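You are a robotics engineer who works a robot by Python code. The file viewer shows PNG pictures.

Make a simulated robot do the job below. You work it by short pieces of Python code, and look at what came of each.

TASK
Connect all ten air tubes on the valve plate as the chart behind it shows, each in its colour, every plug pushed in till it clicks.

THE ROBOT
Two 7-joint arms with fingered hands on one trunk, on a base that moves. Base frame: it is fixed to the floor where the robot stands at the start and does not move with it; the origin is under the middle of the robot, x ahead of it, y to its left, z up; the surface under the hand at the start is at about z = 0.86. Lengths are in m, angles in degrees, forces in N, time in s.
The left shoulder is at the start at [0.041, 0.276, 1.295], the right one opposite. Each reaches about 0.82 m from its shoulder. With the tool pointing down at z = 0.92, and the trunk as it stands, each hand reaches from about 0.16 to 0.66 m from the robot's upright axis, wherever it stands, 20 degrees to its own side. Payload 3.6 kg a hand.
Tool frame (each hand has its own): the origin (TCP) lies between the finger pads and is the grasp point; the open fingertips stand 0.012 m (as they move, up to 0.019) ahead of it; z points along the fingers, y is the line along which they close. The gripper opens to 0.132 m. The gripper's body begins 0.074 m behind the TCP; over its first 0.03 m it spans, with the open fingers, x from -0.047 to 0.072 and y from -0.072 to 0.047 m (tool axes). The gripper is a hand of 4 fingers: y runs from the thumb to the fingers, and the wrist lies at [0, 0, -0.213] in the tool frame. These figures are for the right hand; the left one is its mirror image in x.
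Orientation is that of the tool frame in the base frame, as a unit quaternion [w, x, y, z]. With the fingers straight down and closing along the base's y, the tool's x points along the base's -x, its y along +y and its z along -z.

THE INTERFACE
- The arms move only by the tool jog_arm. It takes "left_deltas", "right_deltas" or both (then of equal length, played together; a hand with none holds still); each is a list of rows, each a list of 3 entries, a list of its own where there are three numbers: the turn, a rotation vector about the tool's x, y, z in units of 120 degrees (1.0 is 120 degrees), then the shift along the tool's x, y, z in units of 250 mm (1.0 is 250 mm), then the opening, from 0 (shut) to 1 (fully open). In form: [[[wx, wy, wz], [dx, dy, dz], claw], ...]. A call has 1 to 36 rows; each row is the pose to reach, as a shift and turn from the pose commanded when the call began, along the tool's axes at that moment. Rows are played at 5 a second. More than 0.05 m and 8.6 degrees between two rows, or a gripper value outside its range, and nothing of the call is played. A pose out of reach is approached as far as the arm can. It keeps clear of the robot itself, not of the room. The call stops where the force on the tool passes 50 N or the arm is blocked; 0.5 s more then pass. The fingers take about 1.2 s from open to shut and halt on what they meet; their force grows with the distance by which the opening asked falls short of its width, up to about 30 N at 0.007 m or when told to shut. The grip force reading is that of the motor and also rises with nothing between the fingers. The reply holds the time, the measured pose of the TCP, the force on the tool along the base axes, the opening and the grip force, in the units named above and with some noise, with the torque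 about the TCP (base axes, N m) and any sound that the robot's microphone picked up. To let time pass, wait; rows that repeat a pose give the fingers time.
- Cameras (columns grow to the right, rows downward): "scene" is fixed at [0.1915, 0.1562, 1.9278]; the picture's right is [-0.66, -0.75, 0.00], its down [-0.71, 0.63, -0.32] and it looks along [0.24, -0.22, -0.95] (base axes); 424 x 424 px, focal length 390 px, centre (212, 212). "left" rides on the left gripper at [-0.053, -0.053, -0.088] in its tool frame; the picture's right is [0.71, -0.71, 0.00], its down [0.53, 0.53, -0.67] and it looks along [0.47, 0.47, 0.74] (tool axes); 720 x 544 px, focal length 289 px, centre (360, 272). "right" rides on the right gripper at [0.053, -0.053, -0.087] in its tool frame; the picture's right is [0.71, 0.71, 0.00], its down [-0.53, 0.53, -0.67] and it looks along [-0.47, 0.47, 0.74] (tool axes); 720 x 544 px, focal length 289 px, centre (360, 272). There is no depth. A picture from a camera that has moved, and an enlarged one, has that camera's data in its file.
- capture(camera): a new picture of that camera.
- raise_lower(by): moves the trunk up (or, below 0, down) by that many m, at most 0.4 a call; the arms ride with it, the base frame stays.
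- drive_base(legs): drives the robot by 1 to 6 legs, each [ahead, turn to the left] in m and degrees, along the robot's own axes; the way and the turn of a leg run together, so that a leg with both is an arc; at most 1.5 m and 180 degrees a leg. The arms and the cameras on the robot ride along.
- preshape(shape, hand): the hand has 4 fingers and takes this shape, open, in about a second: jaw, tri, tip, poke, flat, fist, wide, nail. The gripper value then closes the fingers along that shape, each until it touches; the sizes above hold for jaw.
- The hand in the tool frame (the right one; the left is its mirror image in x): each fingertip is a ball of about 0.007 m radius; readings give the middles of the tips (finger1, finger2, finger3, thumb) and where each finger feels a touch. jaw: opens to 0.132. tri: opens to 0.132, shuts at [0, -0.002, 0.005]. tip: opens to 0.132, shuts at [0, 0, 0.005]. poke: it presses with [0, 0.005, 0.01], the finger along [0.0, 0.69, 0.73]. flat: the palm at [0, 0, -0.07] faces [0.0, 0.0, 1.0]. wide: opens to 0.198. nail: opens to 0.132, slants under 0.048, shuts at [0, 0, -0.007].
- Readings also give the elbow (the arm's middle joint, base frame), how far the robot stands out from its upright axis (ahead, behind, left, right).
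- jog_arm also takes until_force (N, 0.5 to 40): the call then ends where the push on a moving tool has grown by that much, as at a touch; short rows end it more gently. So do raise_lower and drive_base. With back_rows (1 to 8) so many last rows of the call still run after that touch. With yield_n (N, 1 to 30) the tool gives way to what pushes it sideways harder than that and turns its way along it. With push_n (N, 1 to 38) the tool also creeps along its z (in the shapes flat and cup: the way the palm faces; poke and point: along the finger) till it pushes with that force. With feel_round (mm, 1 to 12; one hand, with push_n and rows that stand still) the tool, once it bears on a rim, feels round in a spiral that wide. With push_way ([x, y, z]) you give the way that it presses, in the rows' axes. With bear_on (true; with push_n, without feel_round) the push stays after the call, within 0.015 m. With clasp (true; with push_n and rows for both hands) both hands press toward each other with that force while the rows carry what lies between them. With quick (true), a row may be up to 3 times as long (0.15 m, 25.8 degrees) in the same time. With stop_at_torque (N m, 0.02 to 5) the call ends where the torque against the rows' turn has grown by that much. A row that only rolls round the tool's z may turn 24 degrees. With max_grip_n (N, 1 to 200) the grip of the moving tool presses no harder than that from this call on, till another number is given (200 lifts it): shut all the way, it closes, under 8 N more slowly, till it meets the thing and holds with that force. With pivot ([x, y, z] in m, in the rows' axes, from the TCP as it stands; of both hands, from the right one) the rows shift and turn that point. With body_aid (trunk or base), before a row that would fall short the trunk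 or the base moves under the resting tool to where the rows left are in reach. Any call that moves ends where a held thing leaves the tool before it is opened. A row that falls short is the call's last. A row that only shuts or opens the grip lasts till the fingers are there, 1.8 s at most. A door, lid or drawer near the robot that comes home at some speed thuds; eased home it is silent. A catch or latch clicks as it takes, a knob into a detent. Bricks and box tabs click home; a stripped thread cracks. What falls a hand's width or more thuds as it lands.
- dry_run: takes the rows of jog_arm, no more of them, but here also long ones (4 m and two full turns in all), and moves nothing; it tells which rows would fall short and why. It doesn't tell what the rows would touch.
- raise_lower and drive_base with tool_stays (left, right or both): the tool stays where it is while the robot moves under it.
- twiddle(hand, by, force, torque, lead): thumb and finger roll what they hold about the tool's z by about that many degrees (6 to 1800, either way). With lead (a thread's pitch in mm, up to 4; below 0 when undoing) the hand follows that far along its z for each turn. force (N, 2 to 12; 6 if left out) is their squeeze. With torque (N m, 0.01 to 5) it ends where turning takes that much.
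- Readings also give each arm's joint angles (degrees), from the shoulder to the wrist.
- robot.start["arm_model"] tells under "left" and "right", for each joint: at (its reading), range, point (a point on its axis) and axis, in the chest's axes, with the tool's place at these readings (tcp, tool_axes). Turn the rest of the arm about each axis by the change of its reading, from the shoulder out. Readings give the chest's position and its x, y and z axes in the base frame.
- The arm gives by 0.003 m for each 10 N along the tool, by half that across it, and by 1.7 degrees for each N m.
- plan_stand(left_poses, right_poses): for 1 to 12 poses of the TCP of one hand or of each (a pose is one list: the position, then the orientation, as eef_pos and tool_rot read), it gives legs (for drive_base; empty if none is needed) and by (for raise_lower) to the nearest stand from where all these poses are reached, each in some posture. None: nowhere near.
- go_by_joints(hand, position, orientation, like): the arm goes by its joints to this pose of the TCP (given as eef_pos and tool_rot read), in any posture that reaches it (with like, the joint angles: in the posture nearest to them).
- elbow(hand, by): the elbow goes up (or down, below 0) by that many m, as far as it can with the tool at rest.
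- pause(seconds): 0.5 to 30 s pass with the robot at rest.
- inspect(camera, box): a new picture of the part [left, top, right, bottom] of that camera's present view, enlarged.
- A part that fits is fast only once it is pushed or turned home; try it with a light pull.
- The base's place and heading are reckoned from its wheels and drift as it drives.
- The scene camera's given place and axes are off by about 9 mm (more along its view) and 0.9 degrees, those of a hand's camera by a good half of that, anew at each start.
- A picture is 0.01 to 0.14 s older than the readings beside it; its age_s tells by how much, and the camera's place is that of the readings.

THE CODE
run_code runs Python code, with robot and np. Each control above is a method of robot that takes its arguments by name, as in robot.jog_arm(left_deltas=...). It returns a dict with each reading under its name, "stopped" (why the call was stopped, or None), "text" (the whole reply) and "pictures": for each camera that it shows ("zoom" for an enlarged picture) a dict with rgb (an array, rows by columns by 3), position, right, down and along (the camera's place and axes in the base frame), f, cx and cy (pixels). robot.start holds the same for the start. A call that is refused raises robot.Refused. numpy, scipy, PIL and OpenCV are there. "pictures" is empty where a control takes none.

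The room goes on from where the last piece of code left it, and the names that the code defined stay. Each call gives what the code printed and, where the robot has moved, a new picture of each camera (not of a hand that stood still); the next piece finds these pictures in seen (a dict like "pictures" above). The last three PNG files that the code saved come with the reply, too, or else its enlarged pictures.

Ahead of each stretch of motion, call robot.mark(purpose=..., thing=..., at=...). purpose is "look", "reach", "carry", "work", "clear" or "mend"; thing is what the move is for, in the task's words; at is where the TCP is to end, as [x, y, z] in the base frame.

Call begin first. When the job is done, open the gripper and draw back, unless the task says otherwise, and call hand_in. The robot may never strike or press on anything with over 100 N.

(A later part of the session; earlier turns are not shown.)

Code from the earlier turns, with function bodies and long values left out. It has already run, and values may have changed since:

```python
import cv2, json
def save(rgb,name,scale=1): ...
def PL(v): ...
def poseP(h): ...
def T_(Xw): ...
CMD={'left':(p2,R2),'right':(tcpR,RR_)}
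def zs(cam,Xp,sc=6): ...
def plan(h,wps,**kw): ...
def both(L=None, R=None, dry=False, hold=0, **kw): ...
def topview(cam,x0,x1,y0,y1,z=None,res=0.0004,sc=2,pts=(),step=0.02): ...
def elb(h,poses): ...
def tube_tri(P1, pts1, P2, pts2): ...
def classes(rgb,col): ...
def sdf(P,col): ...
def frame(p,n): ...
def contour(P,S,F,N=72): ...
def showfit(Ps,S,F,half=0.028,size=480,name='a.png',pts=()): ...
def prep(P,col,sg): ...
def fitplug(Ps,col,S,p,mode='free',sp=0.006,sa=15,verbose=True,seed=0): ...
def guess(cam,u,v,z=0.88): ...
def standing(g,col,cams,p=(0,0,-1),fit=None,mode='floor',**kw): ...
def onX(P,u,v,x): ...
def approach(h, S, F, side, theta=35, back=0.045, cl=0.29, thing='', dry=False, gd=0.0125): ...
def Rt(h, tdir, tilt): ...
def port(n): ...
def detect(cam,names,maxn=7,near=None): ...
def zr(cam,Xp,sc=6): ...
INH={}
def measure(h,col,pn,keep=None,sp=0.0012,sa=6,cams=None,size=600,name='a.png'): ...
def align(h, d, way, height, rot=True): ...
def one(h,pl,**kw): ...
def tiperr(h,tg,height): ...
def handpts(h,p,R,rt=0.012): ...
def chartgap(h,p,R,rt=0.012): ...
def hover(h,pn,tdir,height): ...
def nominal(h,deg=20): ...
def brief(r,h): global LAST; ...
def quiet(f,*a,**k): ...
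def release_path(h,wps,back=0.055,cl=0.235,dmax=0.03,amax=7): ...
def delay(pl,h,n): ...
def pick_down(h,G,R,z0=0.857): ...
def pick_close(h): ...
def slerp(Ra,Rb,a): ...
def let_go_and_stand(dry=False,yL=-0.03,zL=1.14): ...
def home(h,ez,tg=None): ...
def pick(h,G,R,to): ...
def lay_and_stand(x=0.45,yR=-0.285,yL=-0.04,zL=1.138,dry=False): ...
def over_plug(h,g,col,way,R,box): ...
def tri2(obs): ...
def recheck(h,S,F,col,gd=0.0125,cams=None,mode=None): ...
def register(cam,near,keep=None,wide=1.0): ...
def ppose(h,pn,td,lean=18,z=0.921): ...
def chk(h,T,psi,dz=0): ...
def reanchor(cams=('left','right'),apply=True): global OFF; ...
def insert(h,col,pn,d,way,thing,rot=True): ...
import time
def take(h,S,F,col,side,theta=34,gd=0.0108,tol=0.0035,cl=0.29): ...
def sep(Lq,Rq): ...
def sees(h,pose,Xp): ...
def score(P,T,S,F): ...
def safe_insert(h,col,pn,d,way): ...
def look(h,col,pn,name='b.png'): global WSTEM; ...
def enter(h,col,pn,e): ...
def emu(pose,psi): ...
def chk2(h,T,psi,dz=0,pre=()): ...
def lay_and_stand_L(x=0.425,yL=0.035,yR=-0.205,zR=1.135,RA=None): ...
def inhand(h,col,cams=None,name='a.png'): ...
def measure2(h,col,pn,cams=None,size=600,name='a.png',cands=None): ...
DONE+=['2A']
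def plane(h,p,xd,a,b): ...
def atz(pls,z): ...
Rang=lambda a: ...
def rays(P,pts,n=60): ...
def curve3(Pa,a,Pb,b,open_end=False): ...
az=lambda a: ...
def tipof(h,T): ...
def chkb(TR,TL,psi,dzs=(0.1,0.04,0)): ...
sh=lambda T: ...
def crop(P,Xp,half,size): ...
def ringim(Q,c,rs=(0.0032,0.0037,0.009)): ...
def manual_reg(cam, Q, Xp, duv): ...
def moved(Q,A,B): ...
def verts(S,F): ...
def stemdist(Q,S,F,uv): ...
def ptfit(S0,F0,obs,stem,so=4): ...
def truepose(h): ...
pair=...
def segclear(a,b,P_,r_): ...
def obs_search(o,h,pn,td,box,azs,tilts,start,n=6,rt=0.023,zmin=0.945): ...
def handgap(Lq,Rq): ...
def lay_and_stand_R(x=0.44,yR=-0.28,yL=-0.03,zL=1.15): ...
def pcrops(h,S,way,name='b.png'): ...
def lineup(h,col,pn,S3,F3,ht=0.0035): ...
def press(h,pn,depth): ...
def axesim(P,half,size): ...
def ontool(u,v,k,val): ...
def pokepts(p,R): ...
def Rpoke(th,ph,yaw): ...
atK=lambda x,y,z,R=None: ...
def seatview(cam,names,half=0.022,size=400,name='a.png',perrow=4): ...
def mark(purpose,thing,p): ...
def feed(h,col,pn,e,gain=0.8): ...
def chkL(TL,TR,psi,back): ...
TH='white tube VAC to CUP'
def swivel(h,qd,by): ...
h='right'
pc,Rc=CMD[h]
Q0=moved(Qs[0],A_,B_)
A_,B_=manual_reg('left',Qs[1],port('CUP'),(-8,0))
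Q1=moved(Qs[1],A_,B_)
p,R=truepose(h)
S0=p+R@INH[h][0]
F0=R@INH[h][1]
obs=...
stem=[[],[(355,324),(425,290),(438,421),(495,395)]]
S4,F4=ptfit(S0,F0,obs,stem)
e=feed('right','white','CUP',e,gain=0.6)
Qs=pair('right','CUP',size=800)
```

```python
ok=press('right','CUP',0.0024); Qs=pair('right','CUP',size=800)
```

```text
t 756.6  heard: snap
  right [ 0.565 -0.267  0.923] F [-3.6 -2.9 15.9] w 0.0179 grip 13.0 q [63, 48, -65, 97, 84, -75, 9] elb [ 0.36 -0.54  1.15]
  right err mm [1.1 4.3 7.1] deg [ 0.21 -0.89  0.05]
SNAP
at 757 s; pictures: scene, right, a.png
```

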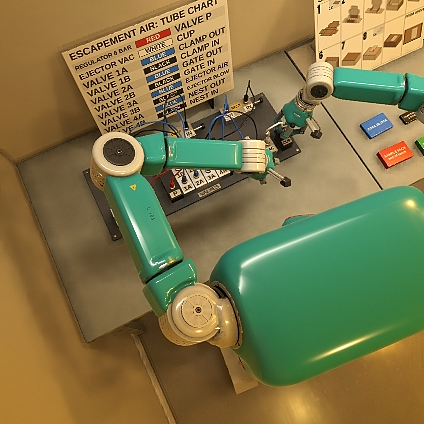

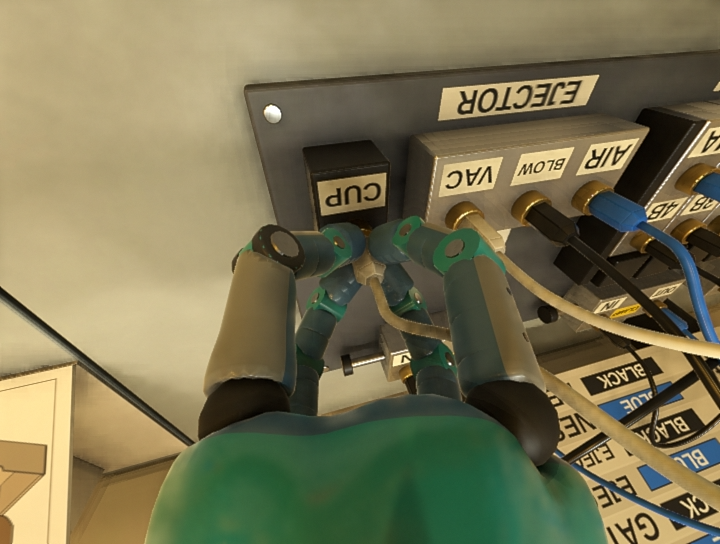

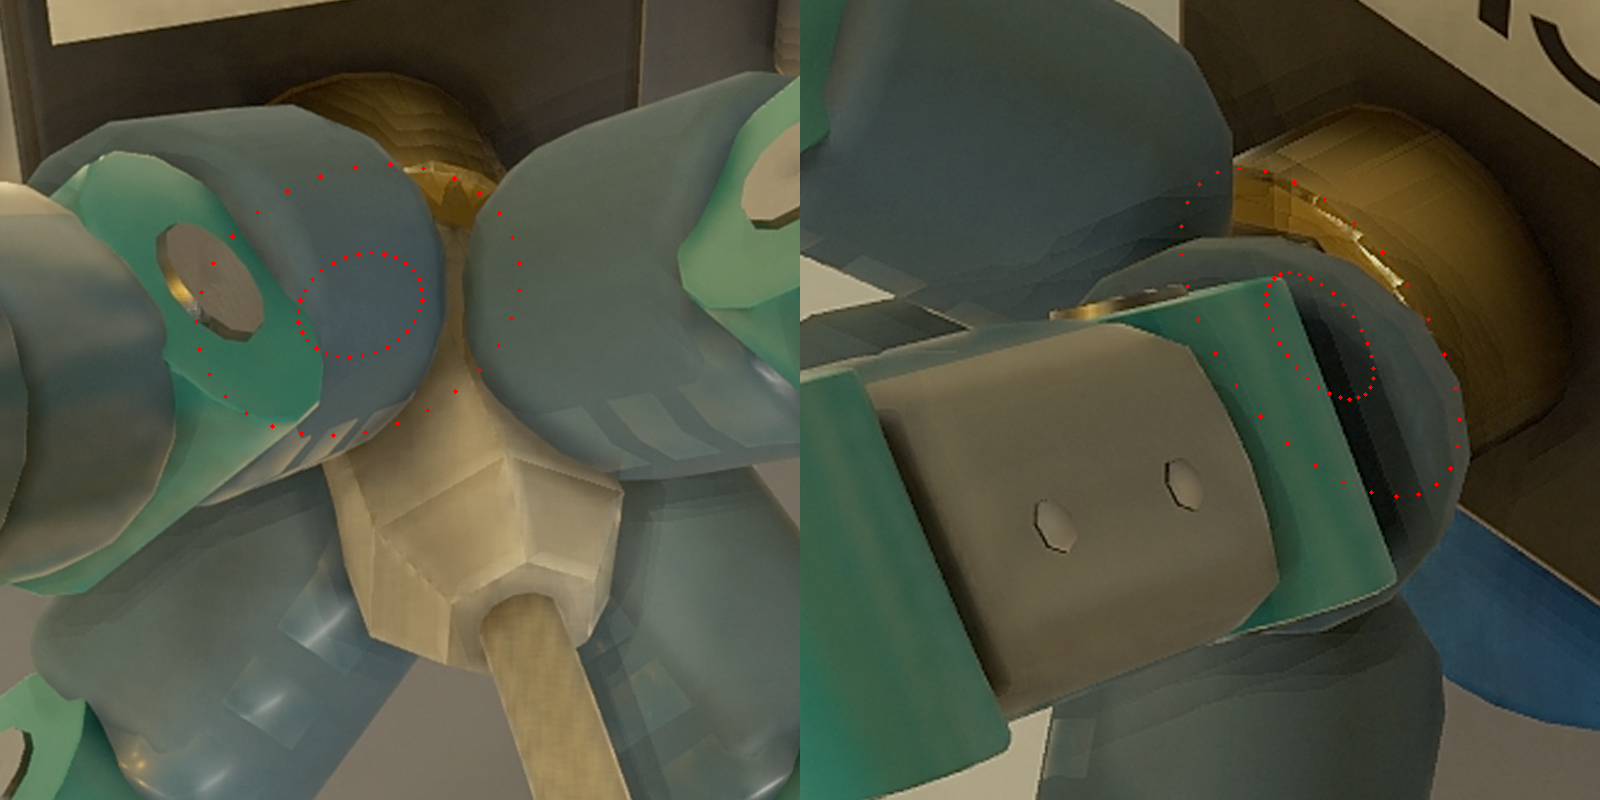

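```python
DONE.append('CUP')
pr,Rr=poseP('right'); end=pr-0.20*Rr[:,2]; print(Rr[:,2].round(2),end.round(3))
Rq=release_path('right',[(pr-0.13*Rr[:,2],Rr,0.27),(end,Rr,0.4)],dmax=0.028)
elb('right',Rq[0]); rr=both(R=Rq,dry=True)
if 'every row' in rr['text']:
    mark('clear',TH,end); r=both(R=Rq); print(r['text'][:400])
```

```text
[ 0.02  0.25 -0.97] [ 0.56  -0.316  1.116]
right elbow min [ 0.353 -0.564  1.149] max [ 0.367 -0.535  1.248] q end [ 77.  60. -53.  99. 103. -92.   8.] q6 range -92.0 -75.0 q2min 48.0
12 rows; every row is in reach
right fingertips at the last pose, as now bent (base frame): [[0.45, -0.443, 1.115], [0.463, -0.447, 1.116], [0.459, -0.46, 1.111], [0.445, -0.456, 1.111]]
t 760.0 
  right [ 0.559 -0.314  1.116] F [0.1 0.4 1.1] w 0.0512 grip 0.1 q [78, 60, -54, 100, 103, -92, 8] elb [ 0.35 -0.56  1.25]
  right err mm [-1.4  2.3  0.2] deg [-0.3  -0.41  0.06]
time_s: 760.0
left_eef_pos: [0.4275, -0.26, 0.9708]
left_tool_rot: [0.206, 0.868, 0.447, -0.067]
left_wrist_force: [0.4, -0.1, 0.0]
left_torque: [0.01, -0.02, 0.0]
left_width: 0.0202
left_gripper_force: 0.1
left_shape: jaw
left_fingertips: [[-0.0167, -0.0003, 0.0048], [-0.0008, 0.016, 0.0051], [0.0167, -0.0004, 0.0052], [0.0007, -0.0169, 0.005]]
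left_joint angles: [92.9, 30.4, -91.8, 115.9, 65.9,
at 760 s; pictures: scene, right
```

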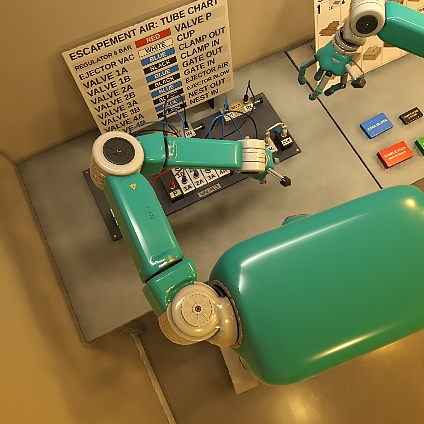

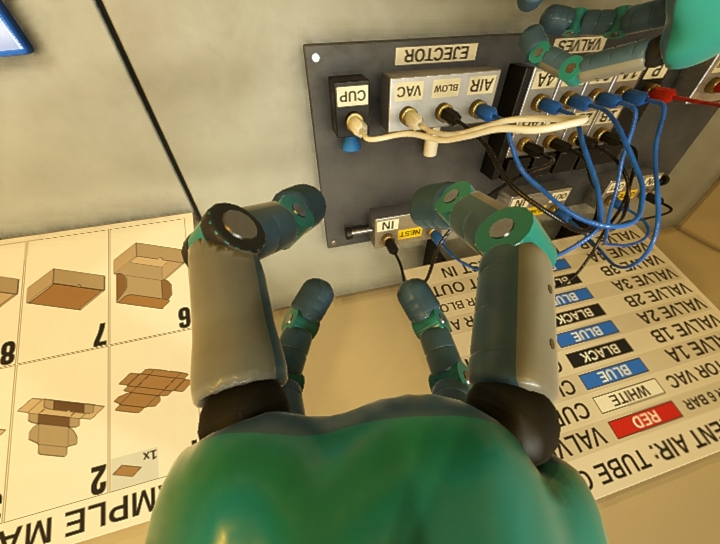

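```python
print('sound' , [l for l in r['text'].split('\n') if 'hear' in l or 'sound' in l])
rl=robot.capture(camera='left'); save(rl['pictures']['left']['rgb'],'c.png')
z=robot.inspect(camera='right',box=[320,40,720,280]); save(z['pictures']['zoom']['rgb'],'b.png')
```

```text
sound []
at 760 s; pictures: c.png, b.png
```

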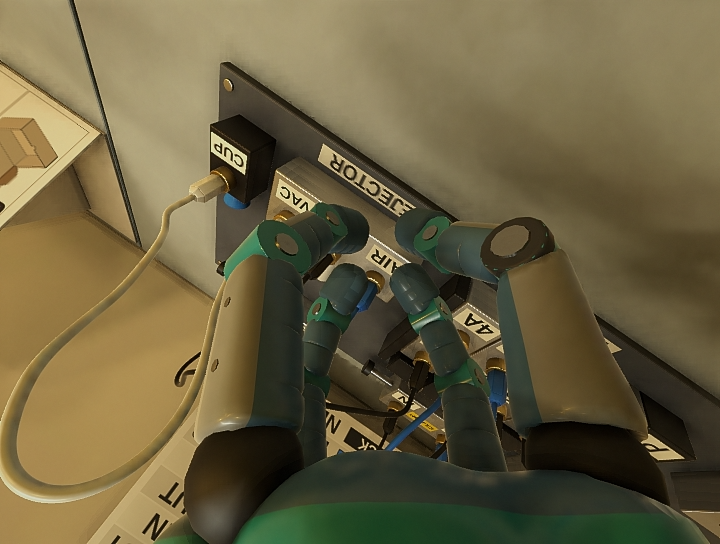

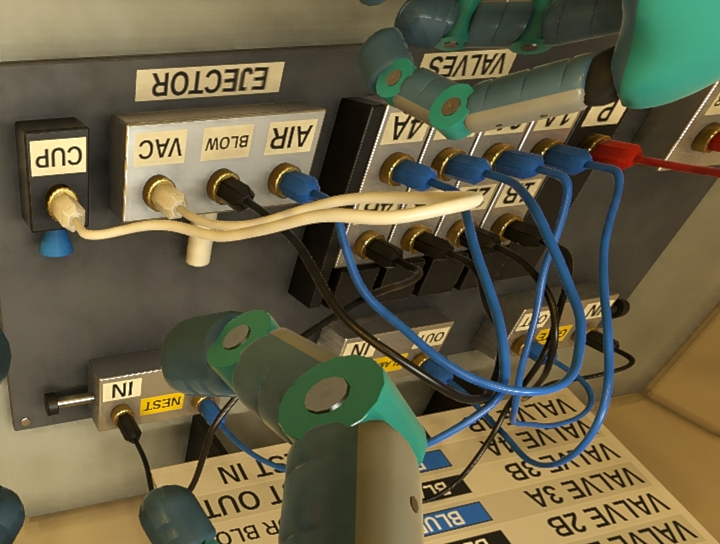

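```python
seatview('right',['CUP','VAC','BLOW','AIR','4A','3A','2A','1A'],name='a.png')
seatview('right',['P','4B','3B','2B','1B','NIN','NOUT','COUT'],name='b.png')
seatview('left',['CUP','AIR','4B','3A'],name='c.png')
```

```text
at 760 s; pictures: a.png, b.png, c.png
```

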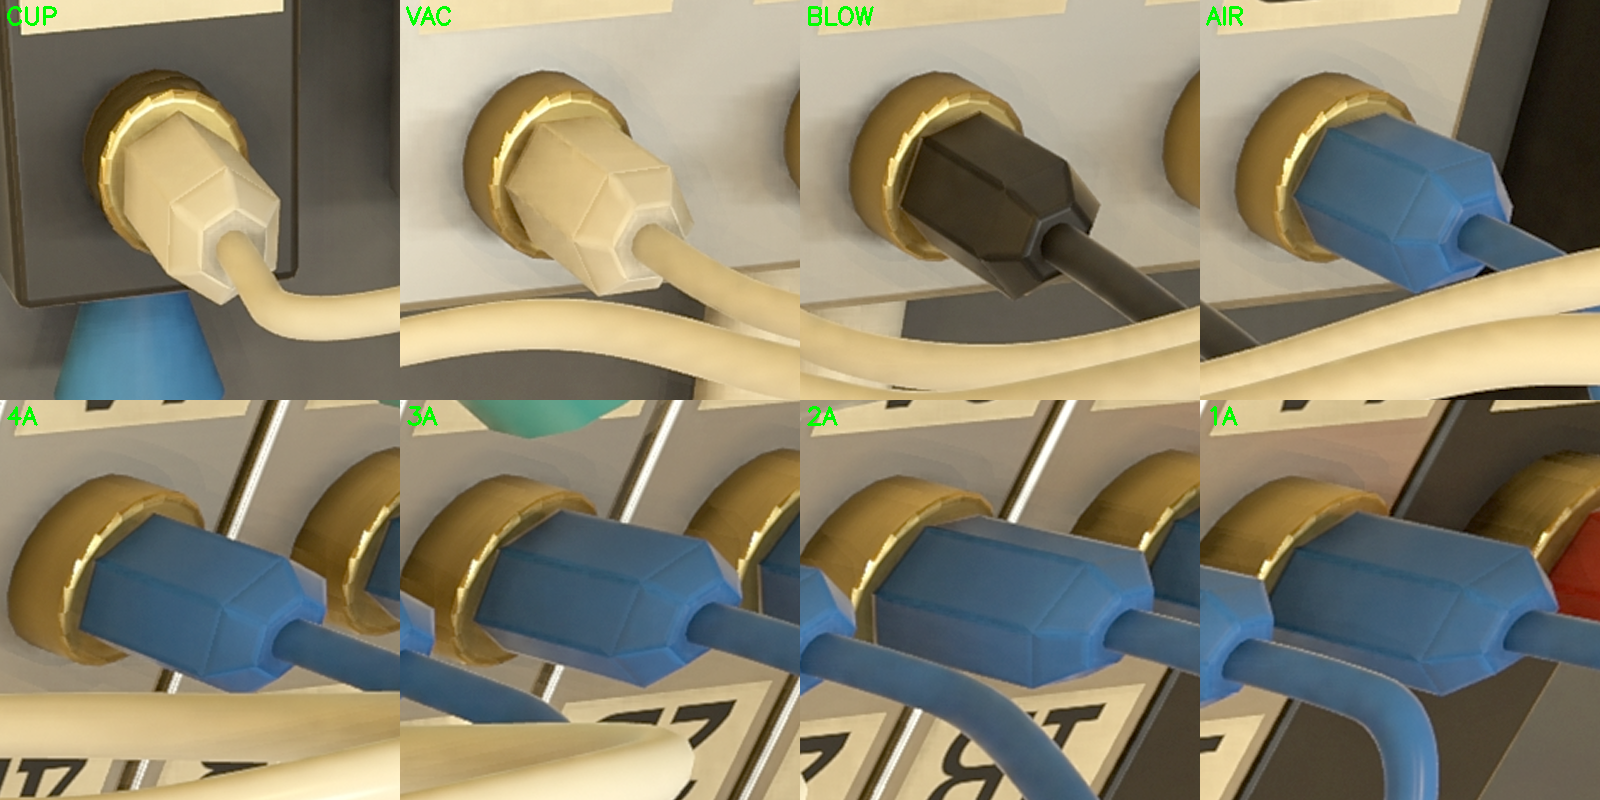

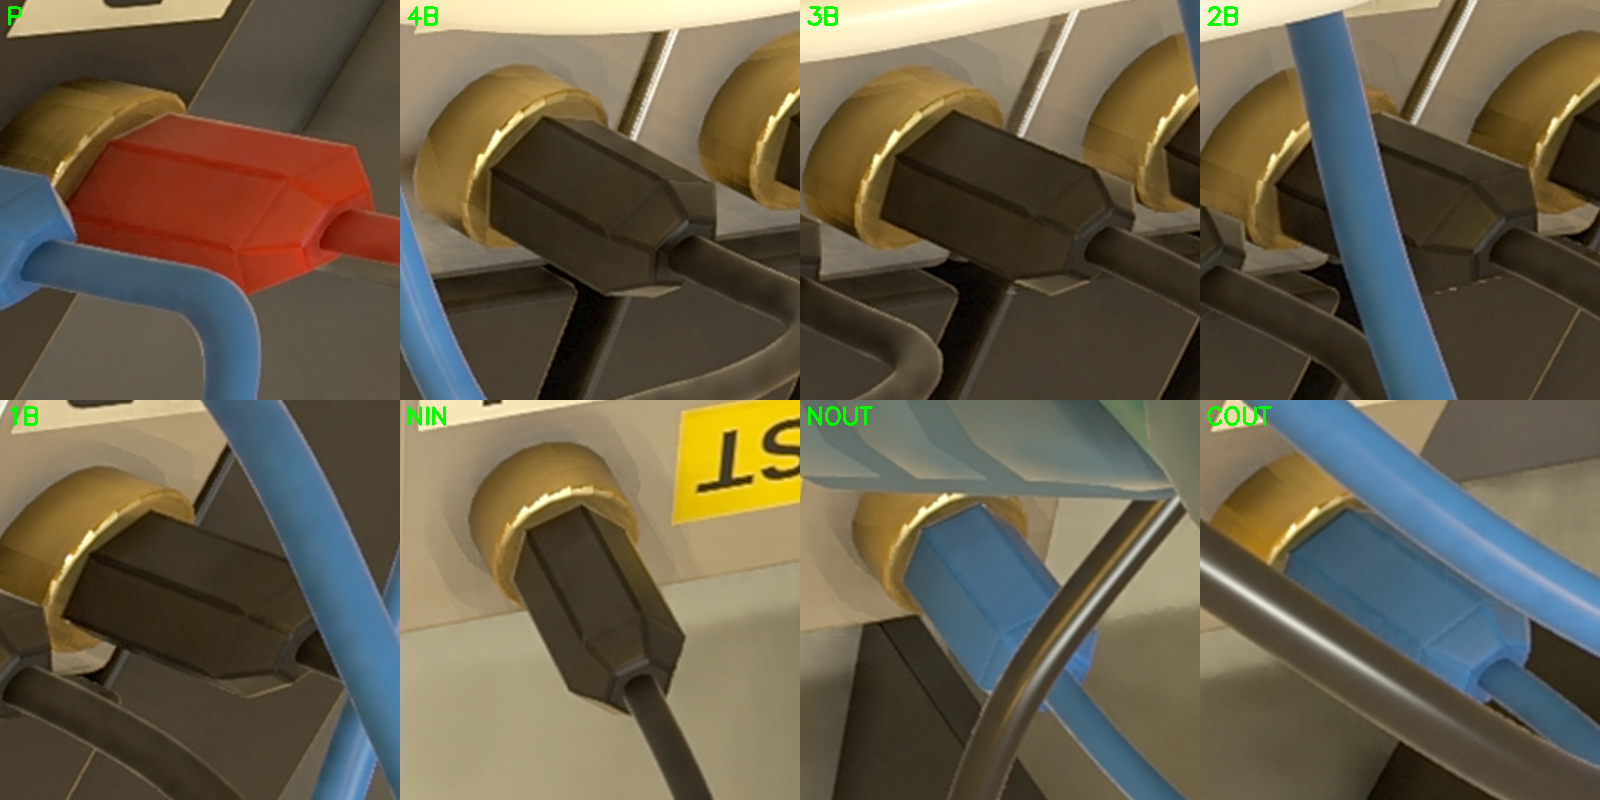

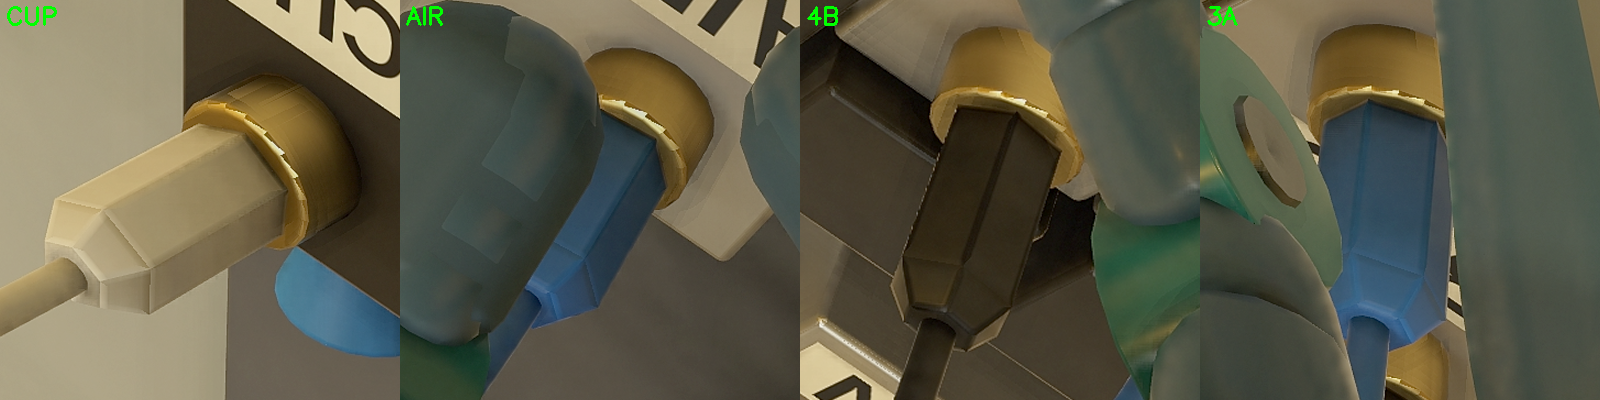

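```python
CMD['left']=poseP('left')
TL=(np.array([0.42,-0.11,1.06]),Rt('left',az(-72),8)); TR=(np.array([0.47,-0.36,1.12]),Rt('right',az(92),10))
Lq=plan('left',[(*TL,1.0)],dmax=0.02,amax=4); Rq=plan('right',[(*TR,1.0)],dmax=0.018,amax=4)
sep(Lq,Rq); elb('left',Lq[0]); elb('right',Rq[0]); both(L=Lq,R=Rq,dry=True)
for n in ['REG','P','GIN','GOUT','CIN','COUT']: print(n,port(n).round(3),sees('left',TL,port(n))[0],sees('right',TR,port(n))[0])
print(Lq[1],Rq[1])
```

```text
sep 0.243 0.262
left elbow min [0.492 0.188 1.265] max [0.508 0.208 1.335] q end [106.  30. -83. 117.  98. -70.  87.] q6 range -70.0 -56.0 q2min 30.0
right elbow min [ 0.288 -0.612  1.251] max [ 0.348 -0.569  1.267] q end [ 74.  75. -50. 118. 109. -93.   9.] q6 range -93.0 -92.0 q2min 61.0
8 rows; every row is in reach
left fingertips at the last pose, as now bent (base frame): [[0.363, -0.229, 1.055], [0.386, -0.228, 1.055], [0.385, -0.205, 1.052], [0.362, -0.205, 1.052]]
right fingertips at the last pose, as now bent (base frame): [[0.339, -0.441, 1.117], [0.384, -0.452, 1.119], [0.373, -0.497, 1.111], [0.328, -0.485, 1.11]]
REG [0.563 0.208 0.909] [585. 350.] [719. 187.]
P [0.563 0.101 0.909] [508. 324.] [658. 190.]
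GIN [0.719 0.224 0.909] [513. 401.] [652. 267.]
GOUT [0.719 0.156 0.909] [475. 390.] [621. 271.]
CIN [ 0.719 -0.019  0.909] [370. 358.] [533. 280.]
COUT [0.719 0.049 0.909] [412. 370.] [568. 276.]
[np.float64(0.21538461538461545), np.float64(0.3461538461538469), np.float64(0.47692307692307756), np.float64(0.6076923076923082), np.float64(0.7384615384615403), np.float64(0.8692307692307696), np.float64(0.960769230769231), np.float64(1.0)] [np.float64(0.44615384615384623), np.float64(0.5384615384615392), np.float64(0.6307692307692312), np.float64(0.7230769230769236), np.float64(0.8153846153846154), np.float64(0.9076923076923077), np.float64(0.9076923076923077), np.float64(1.0)]
at 760 s; pictures: scene
```

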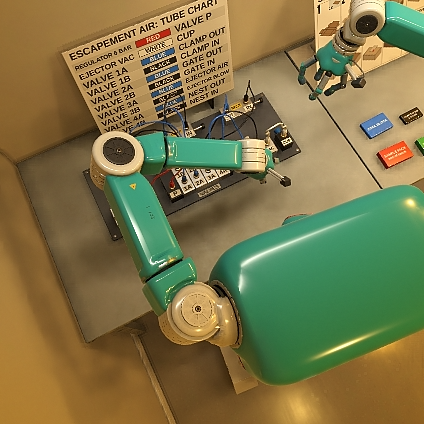

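```python
mark('clear','air tubes on the valve plate',TL[0]); r=both(L=Lq,R=Rq,hold=1); time.sleep(0.3)
seatview('left',['REG','P','GIN','GOUT','CIN','COUT','1A','1B'],name='a.png')
seatview('right',['REG','P','GIN','GOUT','CIN','COUT','NIN','NOUT'],name='b.png')
```

```text
t 762.3 
  left [ 0.417 -0.107  1.06 ] F [ 0.3 -0.6  0.7] w 0.1306 grip 0.0 q [106, 31, -83, 118, 98, -69, 88] elb [0.49 0.19 1.34]
  right [ 0.469 -0.356  1.119] F [ 0.3 -0.6 -0.2] w 0.1317 grip 0.1 q [73, 74, -50, 119, 108, -93, 10] elb [ 0.29 -0.61  1.27]
  left err mm [-2.6  0.9 -0.3] deg [-0.16  0.06 -0.08]
  right err mm [-0.5  3.7 -1.7] deg [ 0.   -0.19 -0.25]
at 762 s; pictures: scene, right, left, a.png, b.png
```

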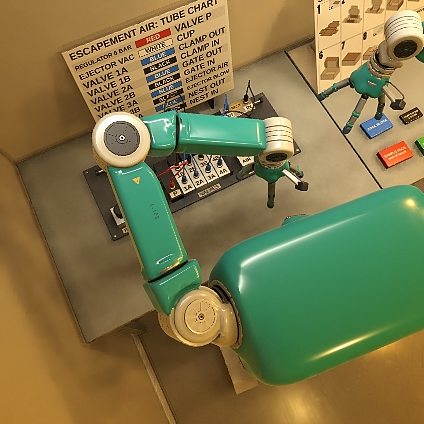

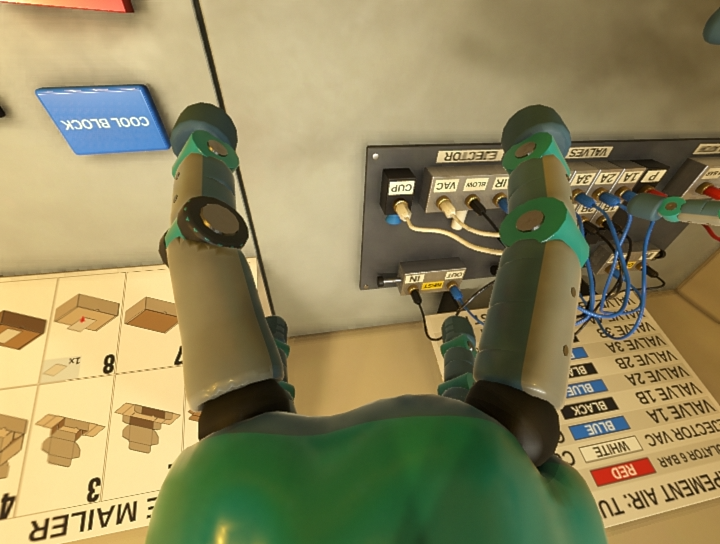

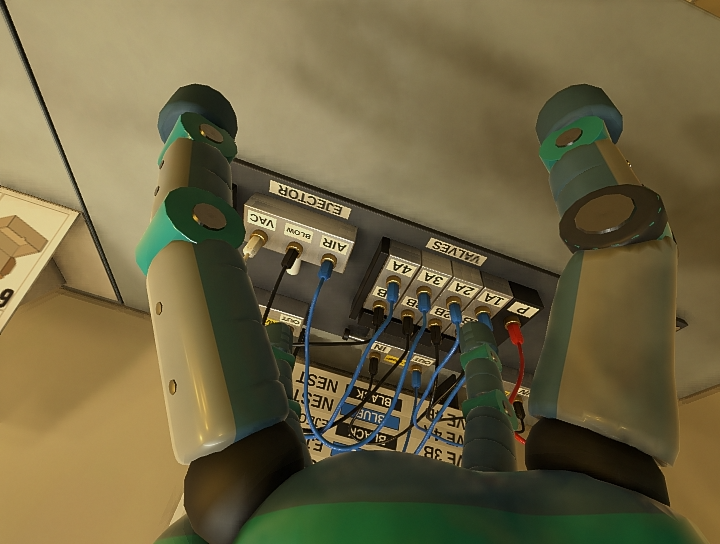

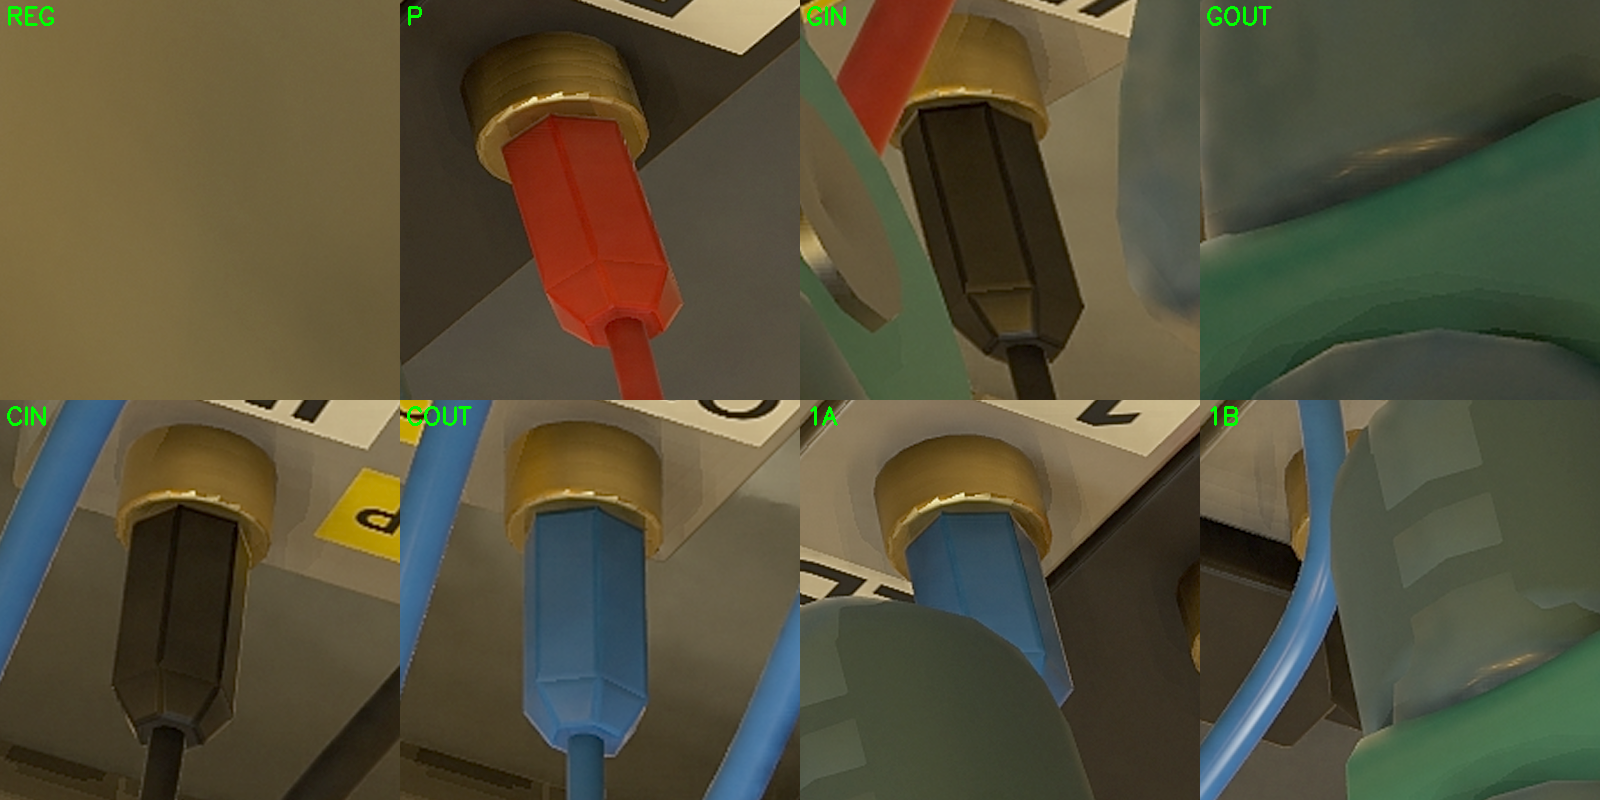

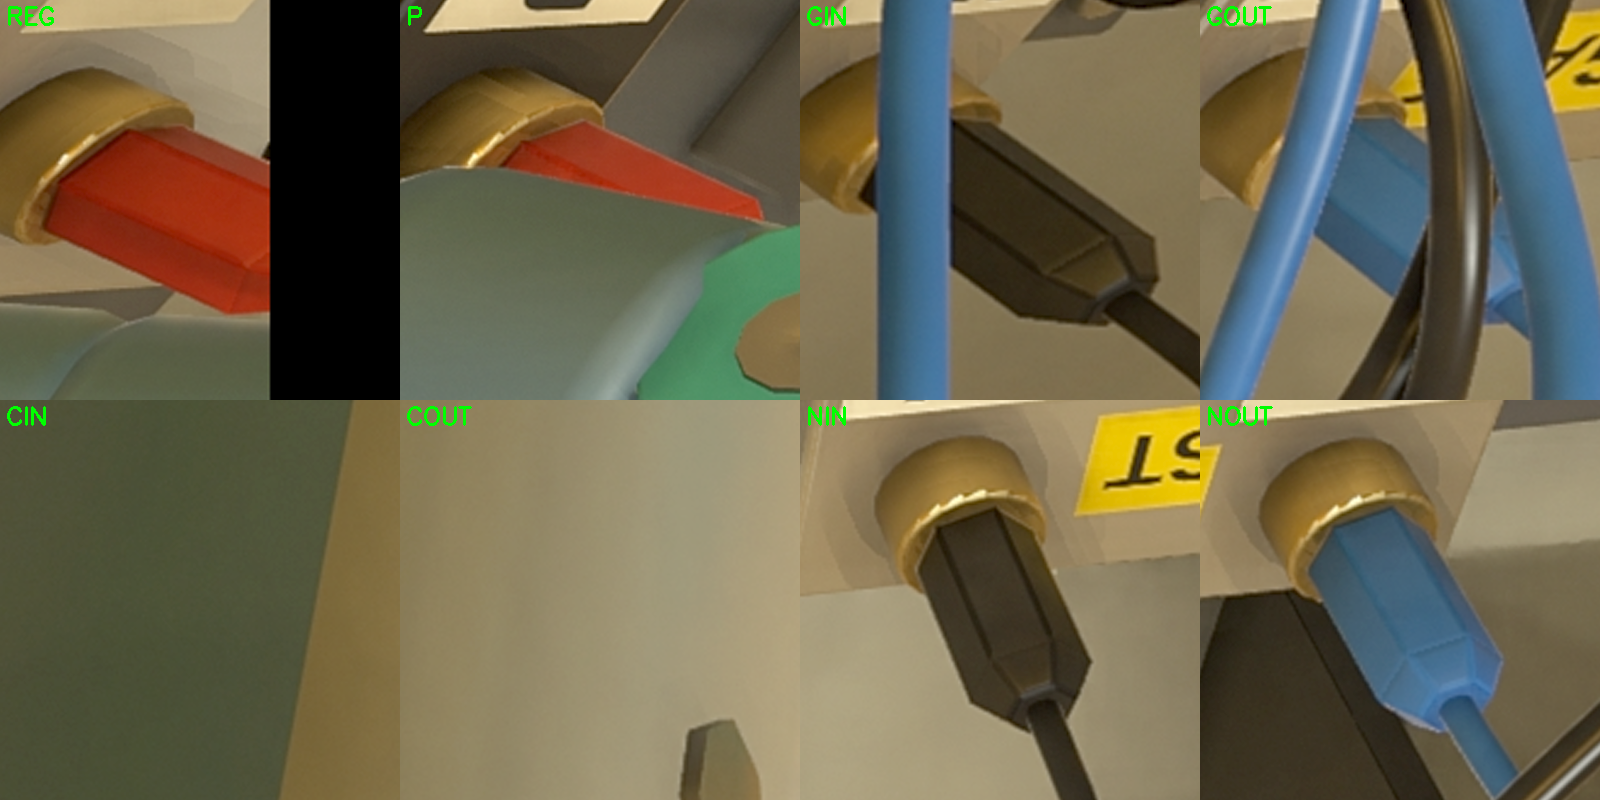

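```python
def seat2(cam,names,half=0.013,size=520,name='a.png',perrow=3):
    ims=[]
    for n in names:
        c=port(n)+[0,0,0.002]; Q=crop(zs(cam,c,6),c,half,size); im=np.clip(Q['rgb'].astype(float)*1.35,0,255).astype(np.uint8); cv2.putText(im,n,(6,24),0,0.8,(0,255,0),2); ims.append(im)
        v=PL(Q['position'])-port(n); print(n,'elev',np.degrees(np.arctan2(v[2],np.hypot(*v[:2]))).round(1),'az',np.degrees(np.arctan2(v[1],v[0])).round())
    while len(ims)%perrow: ims.append(np.zeros_like(ims[0]))
    save(np.vstack([np.hstack(ims[i:i+perrow]) for i in range(0,len(ims),perrow)]),name)
seat2('left',['P','1A','2A','3A','4A','COUT'])
```

```text
P elev 36.9 az -133.0
1A elev 39.4 az -139.0
2A elev 41.8 az -145.0
3A elev 44.0 az -152.0
4A elev 45.8 az -161.0
COUT elev 29.9 az -155.0
at 762 s; pictures: a.png
```

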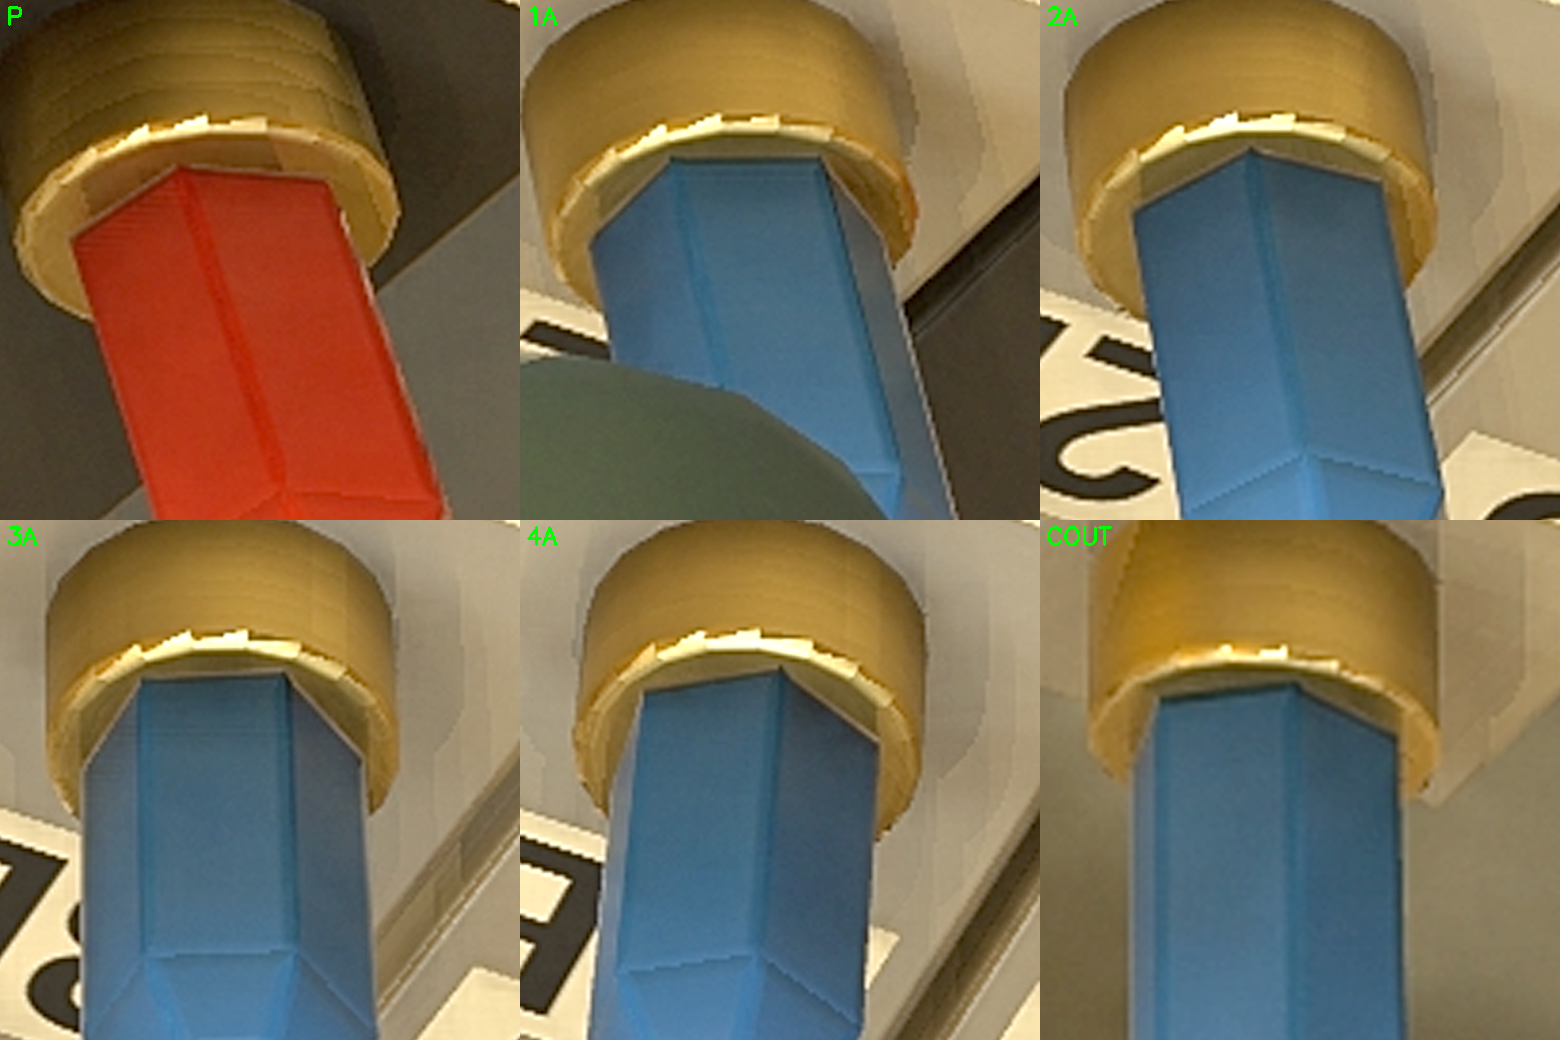

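```python
def big(cam,n,half=0.021,size=800,dz=0.010):
    c=port(n)+[0,0,dz]; Q=crop(zs(cam,c,6),c,half,size); return Q
QP=big('left','P'); Q2A=big('left','2A'); QPr=big('right','P'); QPs=big('scene','P',half=0.03); Q4A=big('left','4A'); Q3A=big('left','3A')
br=lambda Q:np.clip(Q['rgb'].astype(float)*1.35,0,255).astype(np.uint8)
save(np.hstack([br(QP),br(Q2A)]),'a.png'); save(np.hstack([QPr['rgb'],br(QPs)]),'b.png'); save(np.hstack([br(Q3A),br(Q4A)]),'c.png')
```

```text
at 762 s; pictures: a.png, b.png, c.png
```

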